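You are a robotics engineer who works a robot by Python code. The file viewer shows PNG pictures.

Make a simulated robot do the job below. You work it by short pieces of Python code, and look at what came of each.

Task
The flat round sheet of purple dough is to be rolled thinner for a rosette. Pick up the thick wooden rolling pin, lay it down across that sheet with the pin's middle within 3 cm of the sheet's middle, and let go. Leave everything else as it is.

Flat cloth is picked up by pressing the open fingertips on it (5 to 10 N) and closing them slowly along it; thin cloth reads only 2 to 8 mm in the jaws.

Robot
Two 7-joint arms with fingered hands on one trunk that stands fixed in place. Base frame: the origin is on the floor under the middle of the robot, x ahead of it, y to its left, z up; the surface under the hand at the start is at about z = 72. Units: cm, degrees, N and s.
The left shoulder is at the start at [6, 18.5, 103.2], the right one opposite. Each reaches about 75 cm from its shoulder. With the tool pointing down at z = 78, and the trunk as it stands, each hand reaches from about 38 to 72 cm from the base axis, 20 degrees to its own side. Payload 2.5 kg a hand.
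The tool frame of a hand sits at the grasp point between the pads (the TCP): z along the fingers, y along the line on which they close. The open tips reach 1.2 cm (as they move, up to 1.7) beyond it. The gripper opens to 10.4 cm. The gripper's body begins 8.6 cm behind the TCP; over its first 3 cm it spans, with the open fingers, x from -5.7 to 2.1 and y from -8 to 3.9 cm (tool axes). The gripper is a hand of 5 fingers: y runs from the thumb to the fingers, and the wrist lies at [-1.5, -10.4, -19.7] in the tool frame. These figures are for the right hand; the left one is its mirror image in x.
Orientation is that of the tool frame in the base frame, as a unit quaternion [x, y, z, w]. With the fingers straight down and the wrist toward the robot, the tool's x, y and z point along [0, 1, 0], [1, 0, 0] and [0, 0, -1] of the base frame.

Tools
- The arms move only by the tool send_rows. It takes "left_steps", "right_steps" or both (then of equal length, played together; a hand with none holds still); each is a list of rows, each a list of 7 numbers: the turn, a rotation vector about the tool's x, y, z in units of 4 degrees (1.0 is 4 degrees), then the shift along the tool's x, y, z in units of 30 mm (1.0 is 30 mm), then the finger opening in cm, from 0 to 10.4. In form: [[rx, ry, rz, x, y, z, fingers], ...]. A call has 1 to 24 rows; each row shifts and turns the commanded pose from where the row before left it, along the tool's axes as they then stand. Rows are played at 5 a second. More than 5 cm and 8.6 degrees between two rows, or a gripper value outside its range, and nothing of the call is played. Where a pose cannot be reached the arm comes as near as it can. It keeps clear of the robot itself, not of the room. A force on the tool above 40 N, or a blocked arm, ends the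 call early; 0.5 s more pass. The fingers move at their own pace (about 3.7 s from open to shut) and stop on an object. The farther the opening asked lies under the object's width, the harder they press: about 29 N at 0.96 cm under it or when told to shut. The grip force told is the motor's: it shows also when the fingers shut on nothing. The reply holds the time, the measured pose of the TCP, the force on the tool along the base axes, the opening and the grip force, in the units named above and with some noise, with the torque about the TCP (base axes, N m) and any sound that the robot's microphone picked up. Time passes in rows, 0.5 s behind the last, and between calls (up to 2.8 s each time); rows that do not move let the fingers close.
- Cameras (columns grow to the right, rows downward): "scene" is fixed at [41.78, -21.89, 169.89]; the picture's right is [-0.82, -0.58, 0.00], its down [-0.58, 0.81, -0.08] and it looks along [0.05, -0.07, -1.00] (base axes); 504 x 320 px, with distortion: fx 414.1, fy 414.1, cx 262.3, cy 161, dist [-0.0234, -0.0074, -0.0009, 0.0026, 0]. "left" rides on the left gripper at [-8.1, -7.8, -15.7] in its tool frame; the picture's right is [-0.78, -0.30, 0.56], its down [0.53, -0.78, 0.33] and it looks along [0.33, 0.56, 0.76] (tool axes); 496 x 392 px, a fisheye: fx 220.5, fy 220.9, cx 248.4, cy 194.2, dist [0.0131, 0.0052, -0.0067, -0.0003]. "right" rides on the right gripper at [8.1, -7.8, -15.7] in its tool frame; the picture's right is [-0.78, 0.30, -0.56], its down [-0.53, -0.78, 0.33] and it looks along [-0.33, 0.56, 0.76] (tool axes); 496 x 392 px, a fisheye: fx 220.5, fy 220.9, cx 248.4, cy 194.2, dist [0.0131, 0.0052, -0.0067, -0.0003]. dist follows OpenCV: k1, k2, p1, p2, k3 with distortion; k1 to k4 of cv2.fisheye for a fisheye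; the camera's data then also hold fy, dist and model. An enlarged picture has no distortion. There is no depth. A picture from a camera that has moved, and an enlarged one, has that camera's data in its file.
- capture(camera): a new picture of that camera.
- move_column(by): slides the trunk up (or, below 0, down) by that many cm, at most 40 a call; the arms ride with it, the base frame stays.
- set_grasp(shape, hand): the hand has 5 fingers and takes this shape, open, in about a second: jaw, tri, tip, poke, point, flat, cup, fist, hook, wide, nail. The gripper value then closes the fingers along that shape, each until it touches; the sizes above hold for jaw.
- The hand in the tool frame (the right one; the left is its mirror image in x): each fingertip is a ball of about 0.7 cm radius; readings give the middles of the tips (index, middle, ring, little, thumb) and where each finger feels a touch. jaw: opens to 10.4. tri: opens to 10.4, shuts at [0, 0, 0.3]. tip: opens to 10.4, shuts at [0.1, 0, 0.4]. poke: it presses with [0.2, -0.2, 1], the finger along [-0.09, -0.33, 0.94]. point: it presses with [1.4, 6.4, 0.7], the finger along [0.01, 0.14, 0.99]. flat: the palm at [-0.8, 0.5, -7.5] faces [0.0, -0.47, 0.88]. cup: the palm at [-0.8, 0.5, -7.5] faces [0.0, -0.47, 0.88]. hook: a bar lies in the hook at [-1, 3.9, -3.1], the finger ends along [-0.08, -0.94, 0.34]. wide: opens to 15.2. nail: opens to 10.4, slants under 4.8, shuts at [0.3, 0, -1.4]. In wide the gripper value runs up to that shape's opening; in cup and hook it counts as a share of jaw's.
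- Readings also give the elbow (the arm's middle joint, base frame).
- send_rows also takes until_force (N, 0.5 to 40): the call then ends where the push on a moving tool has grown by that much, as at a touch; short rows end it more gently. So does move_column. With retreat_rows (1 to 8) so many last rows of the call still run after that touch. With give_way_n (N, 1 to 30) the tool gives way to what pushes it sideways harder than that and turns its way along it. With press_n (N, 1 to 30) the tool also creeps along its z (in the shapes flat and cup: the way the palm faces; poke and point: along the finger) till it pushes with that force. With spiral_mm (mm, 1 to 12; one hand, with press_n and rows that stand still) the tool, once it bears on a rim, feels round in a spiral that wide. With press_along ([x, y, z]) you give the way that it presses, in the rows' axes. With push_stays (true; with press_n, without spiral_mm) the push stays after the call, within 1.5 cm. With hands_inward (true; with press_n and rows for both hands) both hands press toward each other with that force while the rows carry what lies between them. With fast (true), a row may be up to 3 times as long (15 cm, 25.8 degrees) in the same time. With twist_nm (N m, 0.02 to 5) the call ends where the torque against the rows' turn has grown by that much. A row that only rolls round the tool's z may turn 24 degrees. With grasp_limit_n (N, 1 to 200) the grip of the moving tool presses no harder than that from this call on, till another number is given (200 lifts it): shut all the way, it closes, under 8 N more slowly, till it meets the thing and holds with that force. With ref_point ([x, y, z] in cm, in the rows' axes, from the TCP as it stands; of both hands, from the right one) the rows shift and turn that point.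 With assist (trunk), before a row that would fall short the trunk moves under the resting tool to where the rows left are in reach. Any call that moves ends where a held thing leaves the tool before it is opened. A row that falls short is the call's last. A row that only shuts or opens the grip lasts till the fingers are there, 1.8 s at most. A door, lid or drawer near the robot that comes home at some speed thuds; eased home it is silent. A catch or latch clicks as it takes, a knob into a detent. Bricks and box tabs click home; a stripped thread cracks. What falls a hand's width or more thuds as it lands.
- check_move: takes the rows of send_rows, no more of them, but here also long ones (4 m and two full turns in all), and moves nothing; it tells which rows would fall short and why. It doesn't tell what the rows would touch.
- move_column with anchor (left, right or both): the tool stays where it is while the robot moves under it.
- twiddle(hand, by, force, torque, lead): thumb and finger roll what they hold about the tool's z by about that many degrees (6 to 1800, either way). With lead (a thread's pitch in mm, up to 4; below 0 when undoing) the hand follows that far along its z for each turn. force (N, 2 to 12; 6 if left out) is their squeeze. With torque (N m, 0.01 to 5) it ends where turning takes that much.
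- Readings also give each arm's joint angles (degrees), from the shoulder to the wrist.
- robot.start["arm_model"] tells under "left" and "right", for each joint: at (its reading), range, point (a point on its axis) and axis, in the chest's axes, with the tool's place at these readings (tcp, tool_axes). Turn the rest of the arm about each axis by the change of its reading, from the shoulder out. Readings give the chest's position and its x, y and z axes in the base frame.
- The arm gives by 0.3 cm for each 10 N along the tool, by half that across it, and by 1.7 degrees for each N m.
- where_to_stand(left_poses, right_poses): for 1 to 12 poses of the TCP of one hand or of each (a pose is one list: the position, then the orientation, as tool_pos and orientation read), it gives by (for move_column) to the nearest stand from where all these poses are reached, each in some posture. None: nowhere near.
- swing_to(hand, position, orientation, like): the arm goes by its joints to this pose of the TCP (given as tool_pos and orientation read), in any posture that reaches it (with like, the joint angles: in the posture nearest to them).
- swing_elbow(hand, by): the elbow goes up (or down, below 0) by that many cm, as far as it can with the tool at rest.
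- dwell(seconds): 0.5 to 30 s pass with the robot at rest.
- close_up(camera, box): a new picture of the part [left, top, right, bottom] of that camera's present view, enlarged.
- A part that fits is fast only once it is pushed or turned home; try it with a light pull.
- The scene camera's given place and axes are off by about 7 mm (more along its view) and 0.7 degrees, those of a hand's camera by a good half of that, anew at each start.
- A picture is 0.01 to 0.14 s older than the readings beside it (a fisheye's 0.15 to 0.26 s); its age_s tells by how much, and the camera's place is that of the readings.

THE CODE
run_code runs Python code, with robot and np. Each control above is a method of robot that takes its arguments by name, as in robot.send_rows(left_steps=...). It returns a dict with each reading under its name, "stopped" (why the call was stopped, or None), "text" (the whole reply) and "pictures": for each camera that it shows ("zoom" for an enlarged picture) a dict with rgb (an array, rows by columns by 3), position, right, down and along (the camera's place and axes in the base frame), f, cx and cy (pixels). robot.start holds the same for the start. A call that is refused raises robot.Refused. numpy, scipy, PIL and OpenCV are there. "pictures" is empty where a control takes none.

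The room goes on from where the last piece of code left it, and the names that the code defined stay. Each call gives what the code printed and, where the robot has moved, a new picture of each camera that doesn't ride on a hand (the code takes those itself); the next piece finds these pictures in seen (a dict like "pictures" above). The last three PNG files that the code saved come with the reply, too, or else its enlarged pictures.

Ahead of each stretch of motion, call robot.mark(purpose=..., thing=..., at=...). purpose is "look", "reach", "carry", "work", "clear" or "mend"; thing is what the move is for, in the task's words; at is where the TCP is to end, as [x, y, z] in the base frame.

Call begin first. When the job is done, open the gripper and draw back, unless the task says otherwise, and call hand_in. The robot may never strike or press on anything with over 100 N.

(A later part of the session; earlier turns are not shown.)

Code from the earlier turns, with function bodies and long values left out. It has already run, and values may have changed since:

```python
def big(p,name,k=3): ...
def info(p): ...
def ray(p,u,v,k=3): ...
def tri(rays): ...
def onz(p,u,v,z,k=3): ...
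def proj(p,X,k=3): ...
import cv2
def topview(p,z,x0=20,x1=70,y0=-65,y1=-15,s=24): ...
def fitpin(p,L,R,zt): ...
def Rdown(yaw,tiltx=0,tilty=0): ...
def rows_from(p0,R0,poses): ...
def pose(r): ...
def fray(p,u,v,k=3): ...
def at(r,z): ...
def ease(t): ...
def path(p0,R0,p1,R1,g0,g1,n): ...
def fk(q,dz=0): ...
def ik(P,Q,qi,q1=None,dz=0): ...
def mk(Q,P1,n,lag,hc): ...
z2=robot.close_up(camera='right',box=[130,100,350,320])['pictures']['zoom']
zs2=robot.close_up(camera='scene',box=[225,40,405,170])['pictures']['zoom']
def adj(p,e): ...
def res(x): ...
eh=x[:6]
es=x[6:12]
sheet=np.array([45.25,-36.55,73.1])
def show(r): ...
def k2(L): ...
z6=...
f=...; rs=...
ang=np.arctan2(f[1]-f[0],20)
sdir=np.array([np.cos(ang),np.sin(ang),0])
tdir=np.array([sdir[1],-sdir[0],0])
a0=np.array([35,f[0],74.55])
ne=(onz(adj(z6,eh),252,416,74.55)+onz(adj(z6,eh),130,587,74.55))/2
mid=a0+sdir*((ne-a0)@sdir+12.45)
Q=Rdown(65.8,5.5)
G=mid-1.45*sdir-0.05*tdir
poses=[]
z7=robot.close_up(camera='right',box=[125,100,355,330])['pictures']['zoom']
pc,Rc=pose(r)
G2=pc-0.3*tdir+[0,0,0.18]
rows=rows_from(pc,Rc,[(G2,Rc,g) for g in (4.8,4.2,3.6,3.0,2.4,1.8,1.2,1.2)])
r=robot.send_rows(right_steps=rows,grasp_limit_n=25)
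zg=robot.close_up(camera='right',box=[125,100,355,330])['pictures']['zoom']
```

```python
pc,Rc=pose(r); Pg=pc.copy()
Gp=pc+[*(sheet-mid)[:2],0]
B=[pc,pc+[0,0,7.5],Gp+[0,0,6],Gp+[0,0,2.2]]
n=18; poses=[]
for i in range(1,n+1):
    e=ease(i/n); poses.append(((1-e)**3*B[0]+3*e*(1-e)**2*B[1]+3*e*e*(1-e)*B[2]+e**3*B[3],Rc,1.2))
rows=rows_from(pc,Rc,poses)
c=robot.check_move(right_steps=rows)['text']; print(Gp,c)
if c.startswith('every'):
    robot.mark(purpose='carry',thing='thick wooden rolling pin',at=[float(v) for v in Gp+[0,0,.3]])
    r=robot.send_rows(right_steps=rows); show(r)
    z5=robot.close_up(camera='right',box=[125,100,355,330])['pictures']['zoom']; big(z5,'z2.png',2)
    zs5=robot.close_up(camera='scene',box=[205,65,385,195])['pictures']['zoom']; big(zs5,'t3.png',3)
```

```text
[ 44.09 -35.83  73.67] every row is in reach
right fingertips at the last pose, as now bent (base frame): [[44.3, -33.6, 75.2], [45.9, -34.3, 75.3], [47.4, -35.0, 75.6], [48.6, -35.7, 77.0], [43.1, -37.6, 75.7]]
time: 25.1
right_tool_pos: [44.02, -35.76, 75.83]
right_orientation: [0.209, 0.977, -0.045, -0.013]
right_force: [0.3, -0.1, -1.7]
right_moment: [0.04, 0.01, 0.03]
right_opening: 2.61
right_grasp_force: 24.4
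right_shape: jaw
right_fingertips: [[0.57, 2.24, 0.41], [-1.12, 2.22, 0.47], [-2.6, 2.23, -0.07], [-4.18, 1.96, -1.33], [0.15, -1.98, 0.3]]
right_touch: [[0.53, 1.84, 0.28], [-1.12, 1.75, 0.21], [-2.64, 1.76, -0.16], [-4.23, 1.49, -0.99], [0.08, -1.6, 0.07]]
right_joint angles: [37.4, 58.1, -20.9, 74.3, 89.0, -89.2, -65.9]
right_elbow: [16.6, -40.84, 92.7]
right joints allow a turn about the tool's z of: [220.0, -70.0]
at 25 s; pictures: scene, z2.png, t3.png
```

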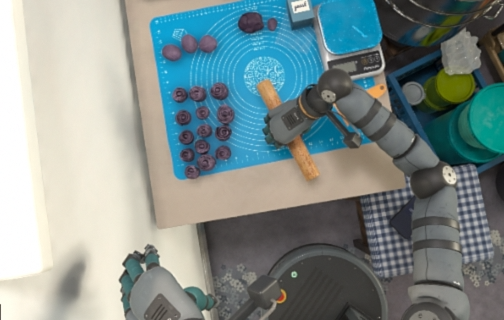

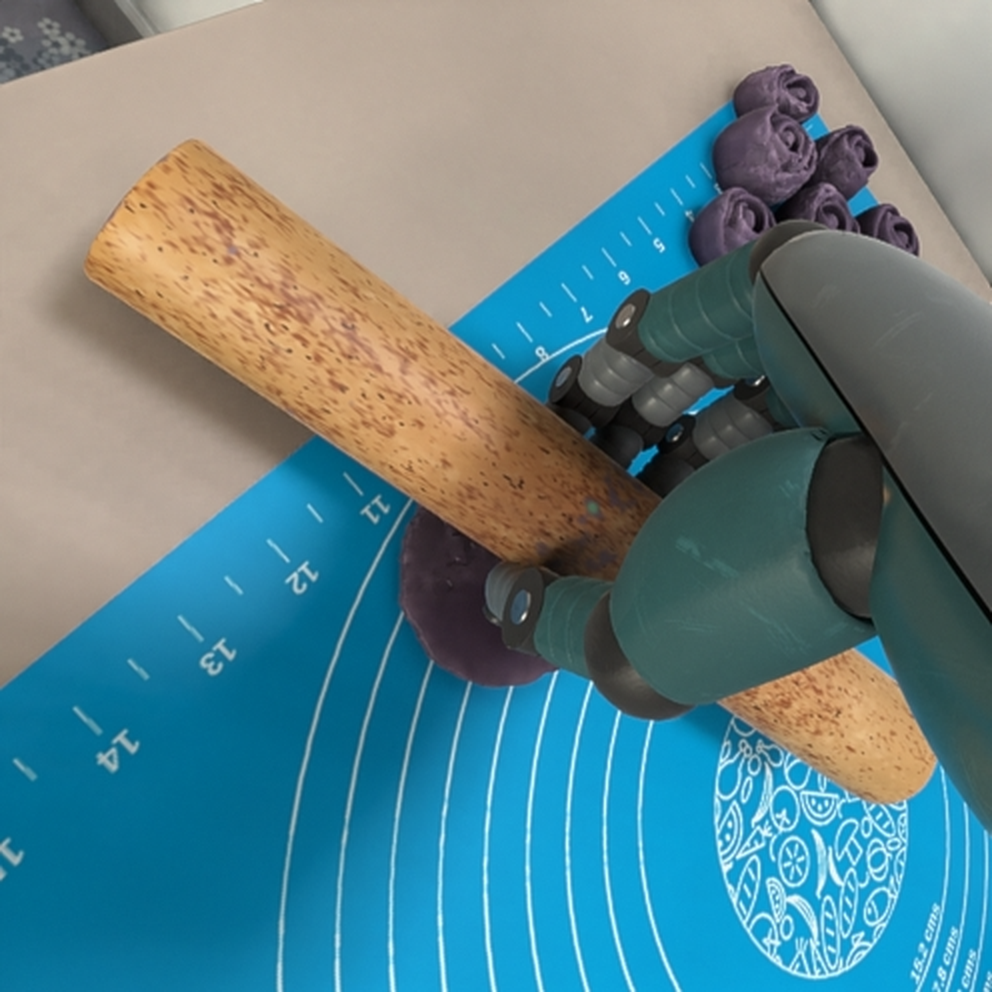

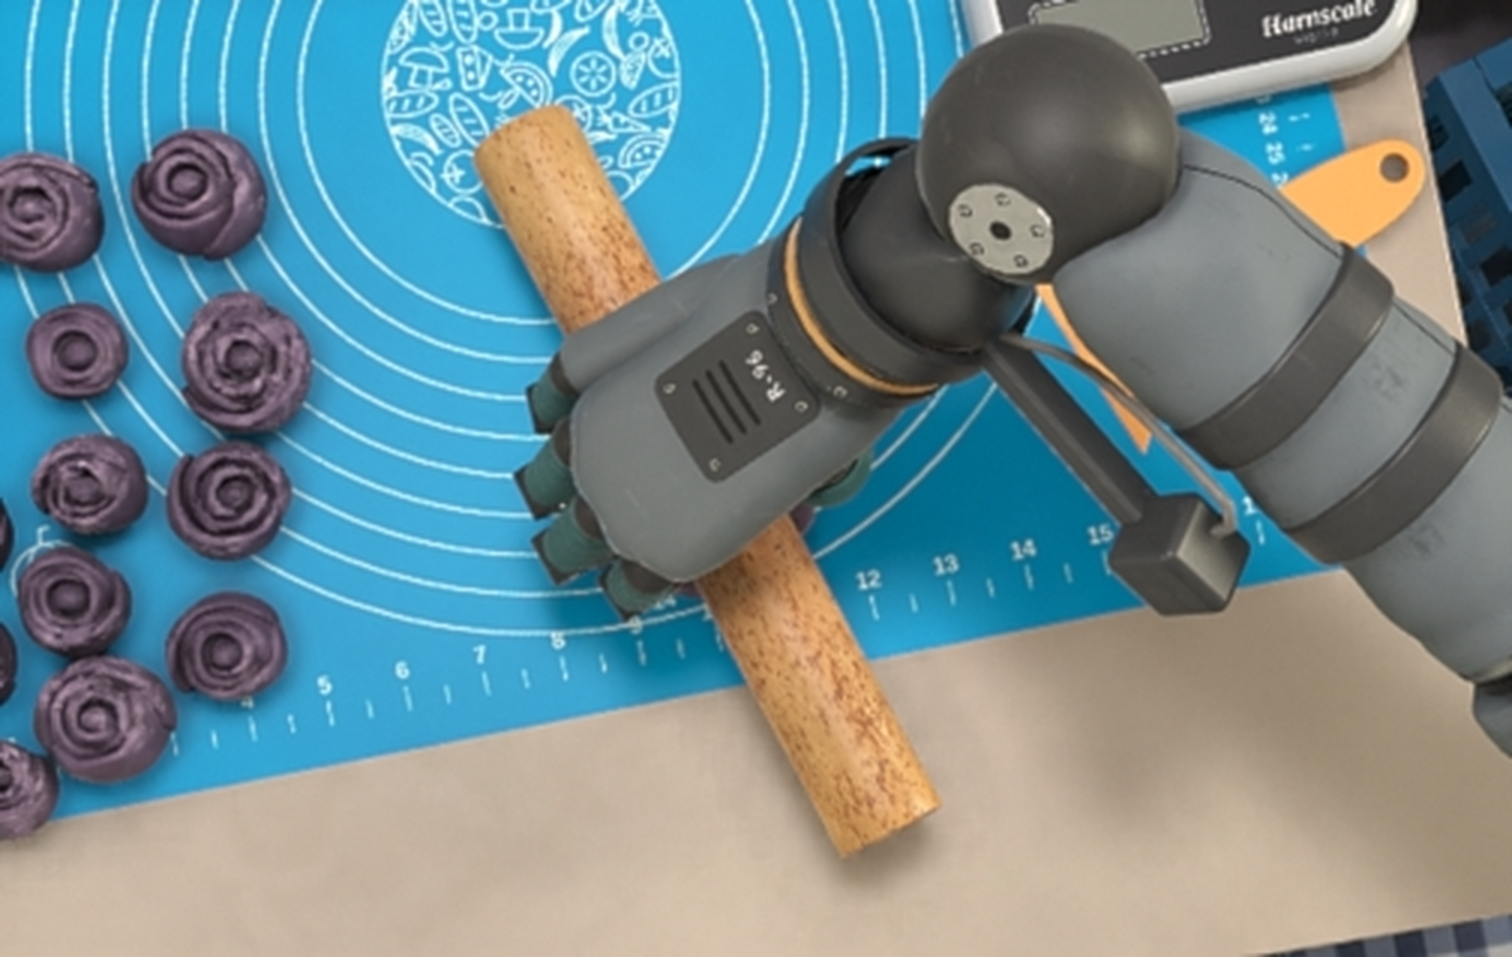

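```python
hsv=cv2.cvtColor(zs2['rgb'],cv2.COLOR_RGB2HSV); rgb=zs2['rgb'].astype(int)
m=((rgb[...,0]>rgb[...,1]+5)&(rgb[...,2]>rgb[...,1])).astype('u1')
nl,lab,st,cen=cv2.connectedComponentsWithStats(m); k=lab[224,185]
shs=onz(adj(zs2,es),*cen[k],72.8,1)
e1=onz(adj(zs5,es),523,130,76.4); e2=onz(adj(zs5,es),893,832,76.4)
d=shs-(e1+e2)/2; d[2]=0; print(shs,(e1+e2)/2,np.linalg.norm(e1-e2),d)
pc,Rc=pose(r)
if np.linalg.norm(d)<1.2:
    poses=[]
    for e,h in ((.4,75.45),(.8,75.05),(1,74.7),(1,74.45),(1,74.25),(1,74.1),(1,73.95),(1,73.8),(1,73.65),(1,73.5),(1,73.35)):
        p=pc+d*e; p[2]=h; poses.append((p,Rc,1.2))
    robot.mark(purpose='carry',thing='thick wooden rolling pin',at=[float(p[0]),float(p[1]),73.9])
    r=robot.send_rows(right_steps=rows_from(pc,Rc,poses),until_force=2.5); show(r)
    z5=robot.close_up(camera='right',box=[125,100,355,330])['pictures']['zoom']; big(z5,'z2.png',2)
```

```text
[ 45.16 -36.68  72.8 ] [ 45.09 -36.48  76.4 ] 24.784558947779818 [ 0.06 -0.2   0.  ]
time: 27.7
right_tool_pos: [44.12, -36.17, 73.96]
right_orientation: [0.209, 0.977, -0.046, -0.012]
right_force: [-0.1, -0.7, -0.9]
right_moment: [0.01, 0.02, -0.01]
right_opening: 2.48
right_grasp_force: 24.9
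right_shape: jaw
right_fingertips: [[0.51, 2.21, 0.4], [-1.12, 2.22, 0.47], [-2.81, 2.29, -0.02], [-4.18, 1.96, -1.33], [0.18, -1.99, 0.37]]
right_touch: [[0.57, 1.82, 0.31], [-1.06, 1.77, 0.2], [-2.76, 1.64, -0.11], [-4.05, 1.39, -1.02], [0.1, -1.5, 0.09]]
right_joint angles: [35.9, 57.0, -21.2, 72.1, 88.2, -87.2, -68.5]
right_elbow: [16.37, -40.69, 91.9]
right joints allow a turn about the tool's z of: [140.0, -60.0]
stopped in row 10 (right hand): the force on the tool changed by as much as was asked; the commanded pose now lies on the row's line, as far along as the tool got
at 28 s; pictures: scene, z2.png
```

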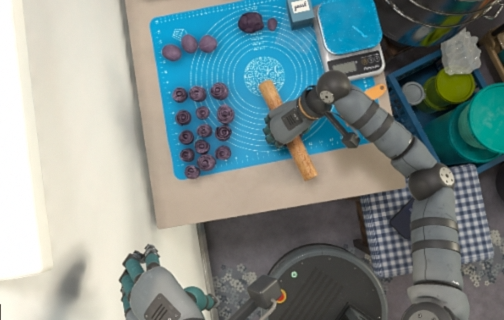

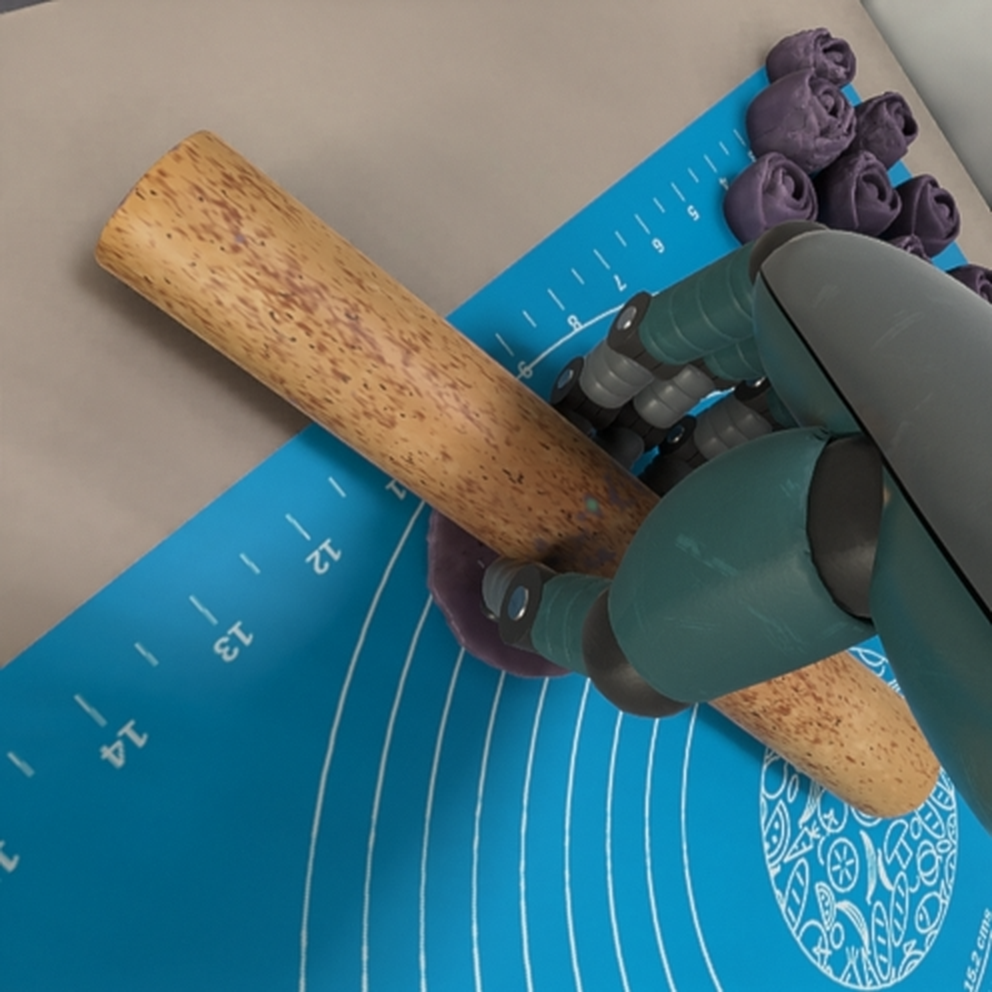

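```python
pc,Rc=pose(r)
robot.mark(purpose='clear',thing='thick wooden rolling pin',at=[float(pc[0]),float(pc[1]),float(pc[2]+.4)])
poses=[(pc+[0,0,h],Rc,g) for h,g in ((0,2.2),(0,2.8),(0,3.2),(0,3.6),(0,4.0),(.05,4.4),(.15,4.9),(.3,5.4),(.4,5.9))]
r=robot.send_rows(right_steps=rows_from(pc,Rc,poses)); show(r)
z5=robot.close_up(camera='right',box=[125,100,355,330])['pictures']['zoom']; big(z5,'z2.png',2)
zs6=robot.close_up(camera='scene',box=[205,65,385,195])['pictures']['zoom']; big(zs6,'t3.png',3)
```

```text
time: 30.8
right_tool_pos: [44.12, -35.91, 74.28]
right_orientation: [0.209, 0.977, -0.045, -0.013]
right_force: [0.3, -0.2, 0.3]
right_moment: [-0.01, -0.04, 0.02]
right_opening: 5.78
right_grasp_force: 0.0
right_shape: jaw
right_fingertips: [[0.62, 3.57, 0.41], [-1.08, 3.61, 0.36], [-2.83, 3.68, 0.02], [-4.19, 3.79, -1.3], [-0.01, -3.71, 0.32]]
right_joint angles: [36.0, 57.2, -21.0, 72.5, 88.4, -87.5, -68.0]
right_elbow: [16.35, -40.81, 91.96]
right joints allow a turn about the tool's z of: [140.0, -60.0]
at 31 s; pictures: scene, z2.png, t3.png
```

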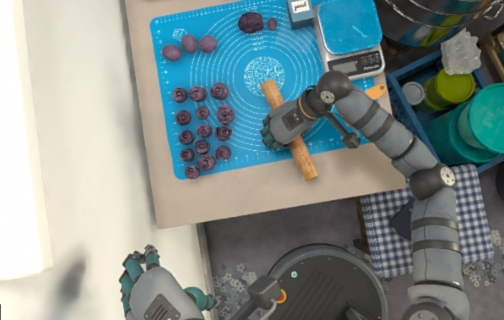

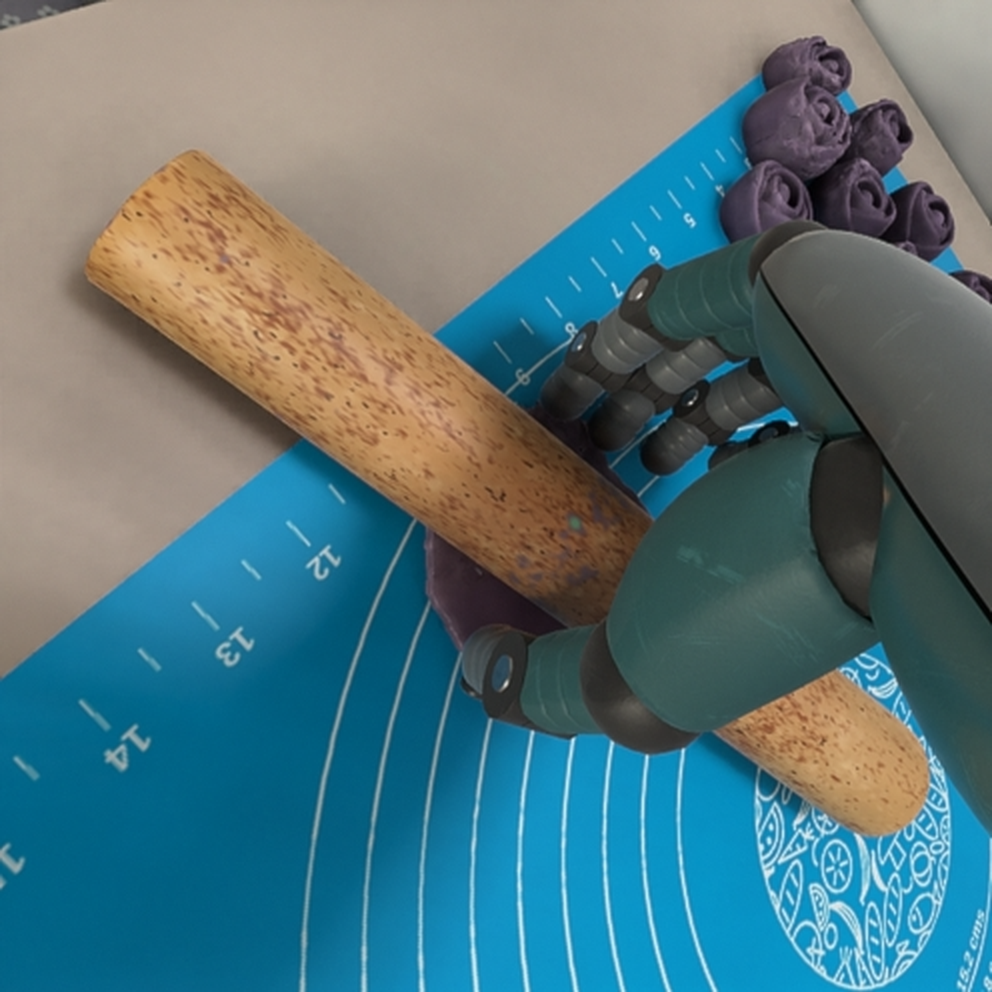

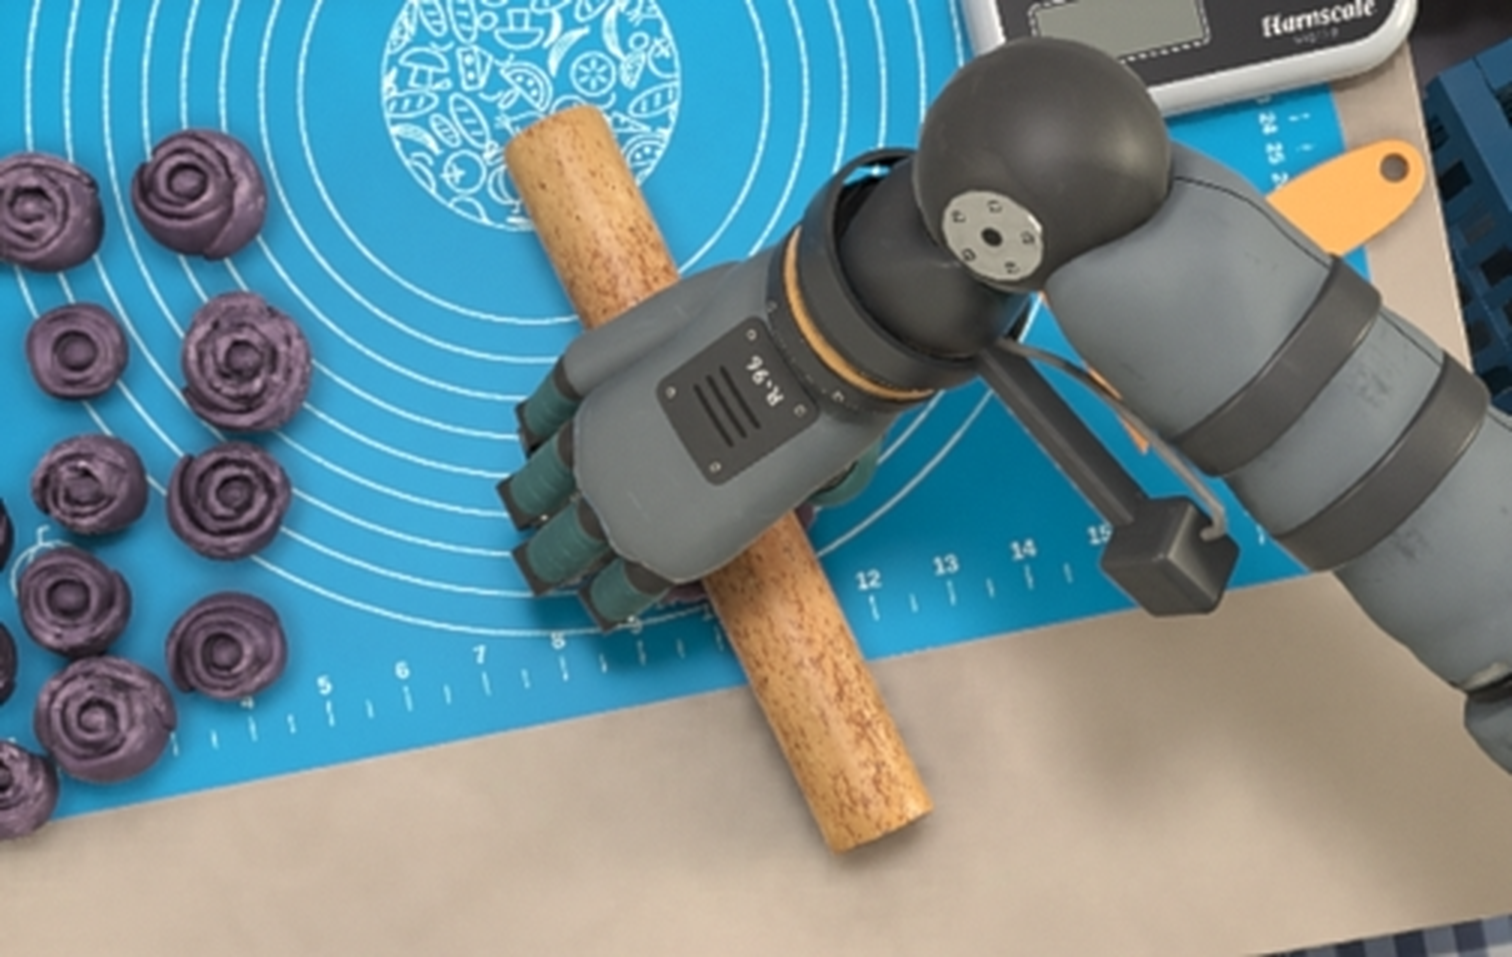

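```python
pc,Rc=pose(r)
E=np.array([39.0,-42.0,91.0])
B=[pc,pc+[0,0,13],E]
n=13; poses=[]
for i in range(1,n+1):
    e=ease(i/n); poses.append(((1-e)**2*B[0]+2*e*(1-e)*B[1]+e*e*B[2],Rc,min(10.4,5.9+.5*i)))
rows=rows_from(pc,Rc,poses)
c=robot.check_move(right_steps=rows)['text']; print(c)
if c.startswith('every'):
    robot.mark(purpose='clear',thing='thick wooden rolling pin',at=[float(v) for v in E])
    r=robot.send_rows(right_steps=rows); show(r)
    z8=robot.close_up(camera='right',box=[125,70,355,300])['pictures']['zoom']; big(z8,'z2.png',2)
    zs7=robot.close_up(camera='scene',box=[205,65,385,195])['pictures']['zoom']; big(zs7,'t3.png',3)
    big(robot.capture(camera='scene')['pictures']['scene'],'s.png',3)
```

```text
every row is in reach
right fingertips at the last pose, as now bent (base frame): [[39.8, -38.6, 90.2], [41.3, -39.3, 90.2], [42.9, -39.8, 90.6], [44.3, -40.2, 91.9], [37.3, -45.4, 91.0]]
time: 33.9
right_tool_pos: [38.88, -42.28, 90.9]
right_orientation: [0.209, 0.977, -0.046, -0.012]
right_force: [-0.4, 0.6, 0.4]
right_moment: [-0.03, 0.02, 0.0]
right_opening: 10.41
right_grasp_force: 0.1
right_shape: jaw
right_fingertips: [[0.57, 5.89, 0.25], [-1.21, 5.79, 0.37], [-2.83, 6.05, 0.1], [-4.29, 5.75, -1.91], [-0.11, -5.94, 0.22]]
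right_joint angles: [58.4, 72.2, -24.6, 71.9, 100.4, -108.5, -64.0]
right_elbow: [14.51, -43.74, 100.02]
right joints allow a turn about the tool's z of: [250.0, -10.0]
at 34 s; pictures: scene, z2.png, t3.png, s.png
```

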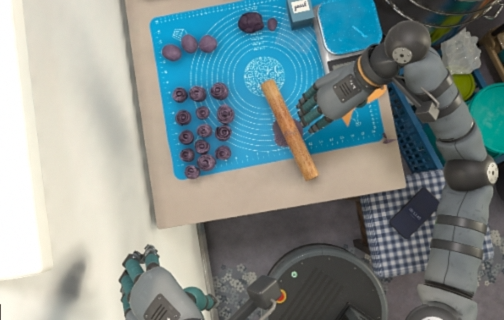

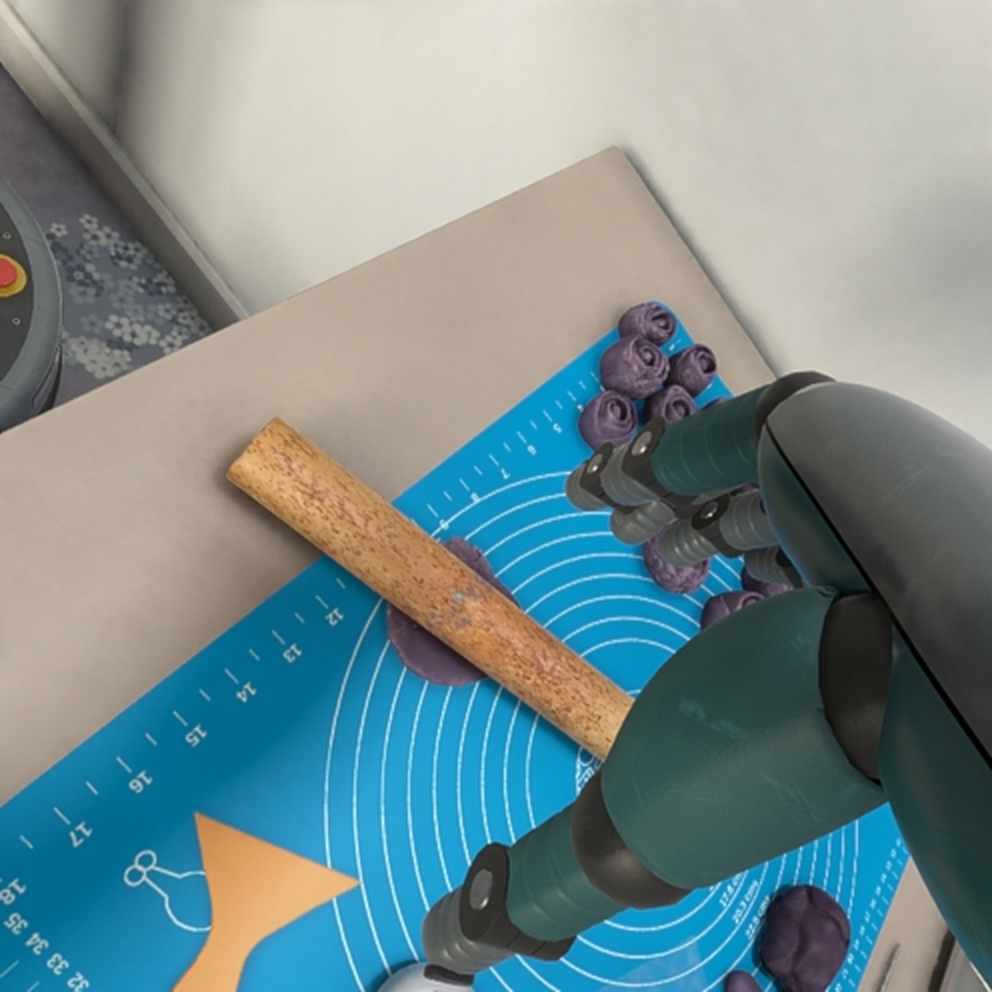

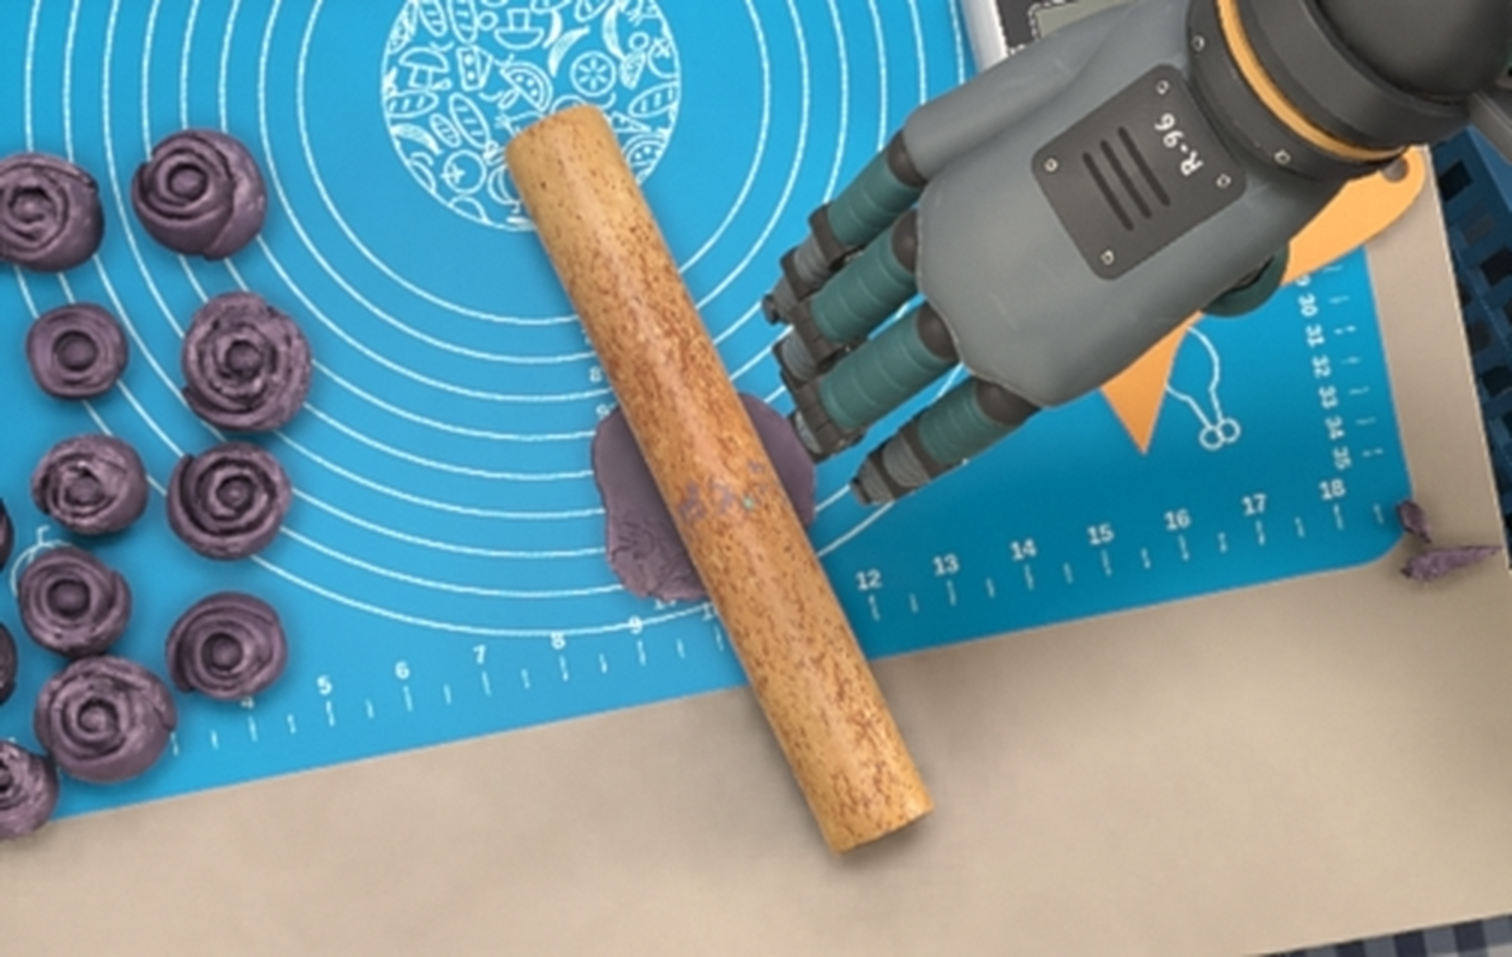

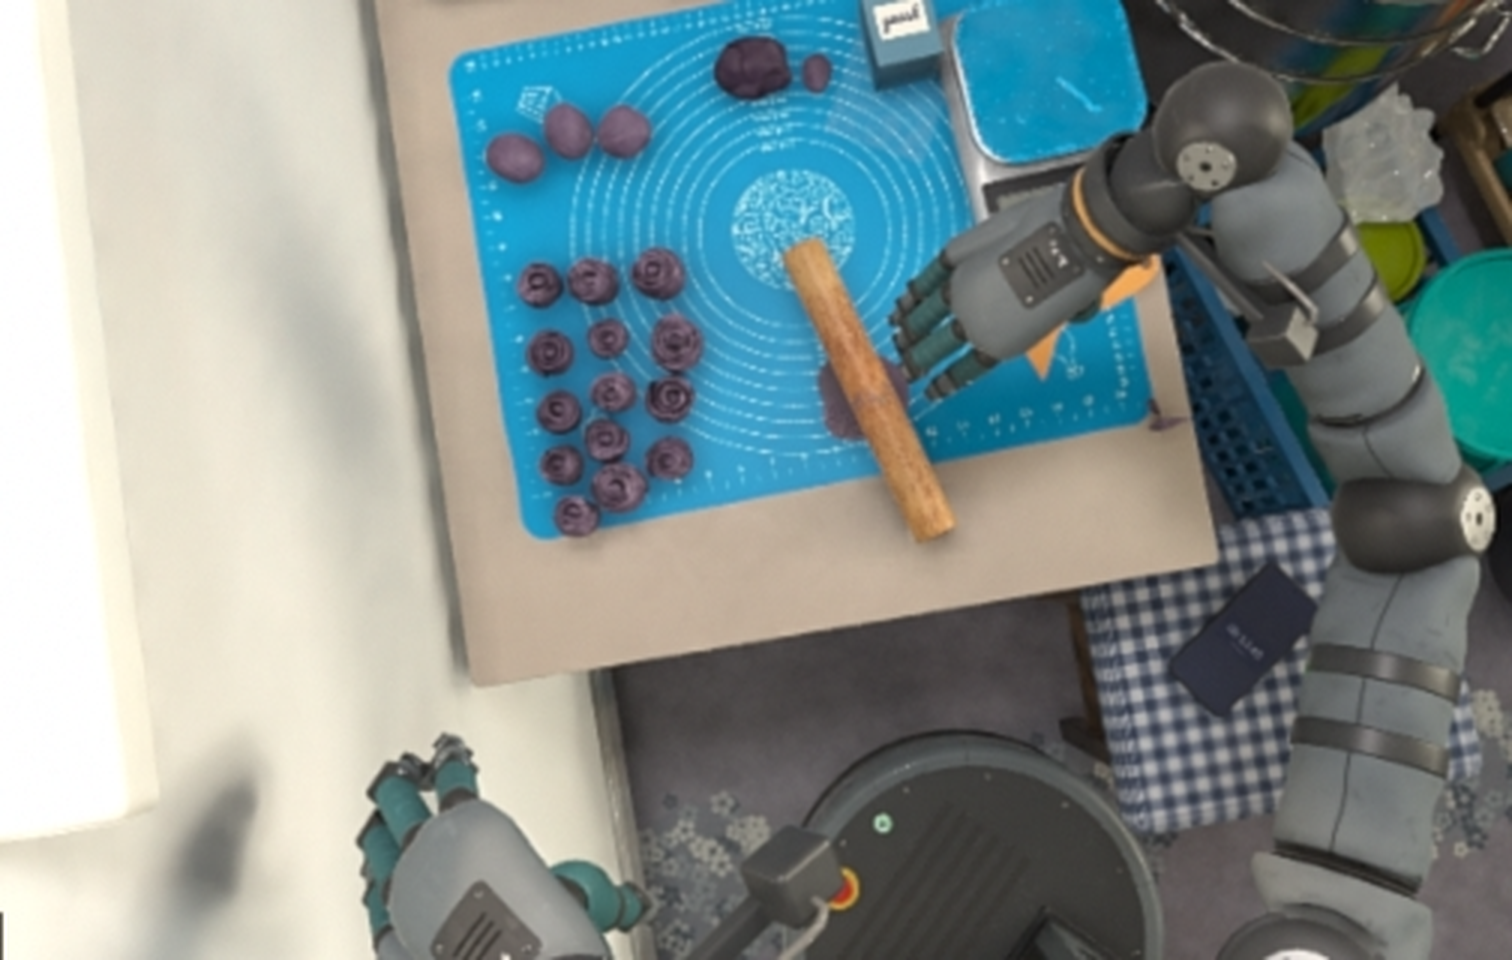

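```python
e1=onz(adj(zs7,es),554,127,74.8); e2=onz(adj(zs7,es),885,833,74.8)
print((e1+e2)/2,shs,np.linalg.norm(((e1+e2)/2-shs)[:2]))
```

```text
[ 44.87 -36.97  74.8 ] [ 45.16 -36.68  72.8 ] 0.40907198221875724
at 34 s; pictures: none, as the robot has not moved
```

Request:
hand_in()

```text
Handed in.
```

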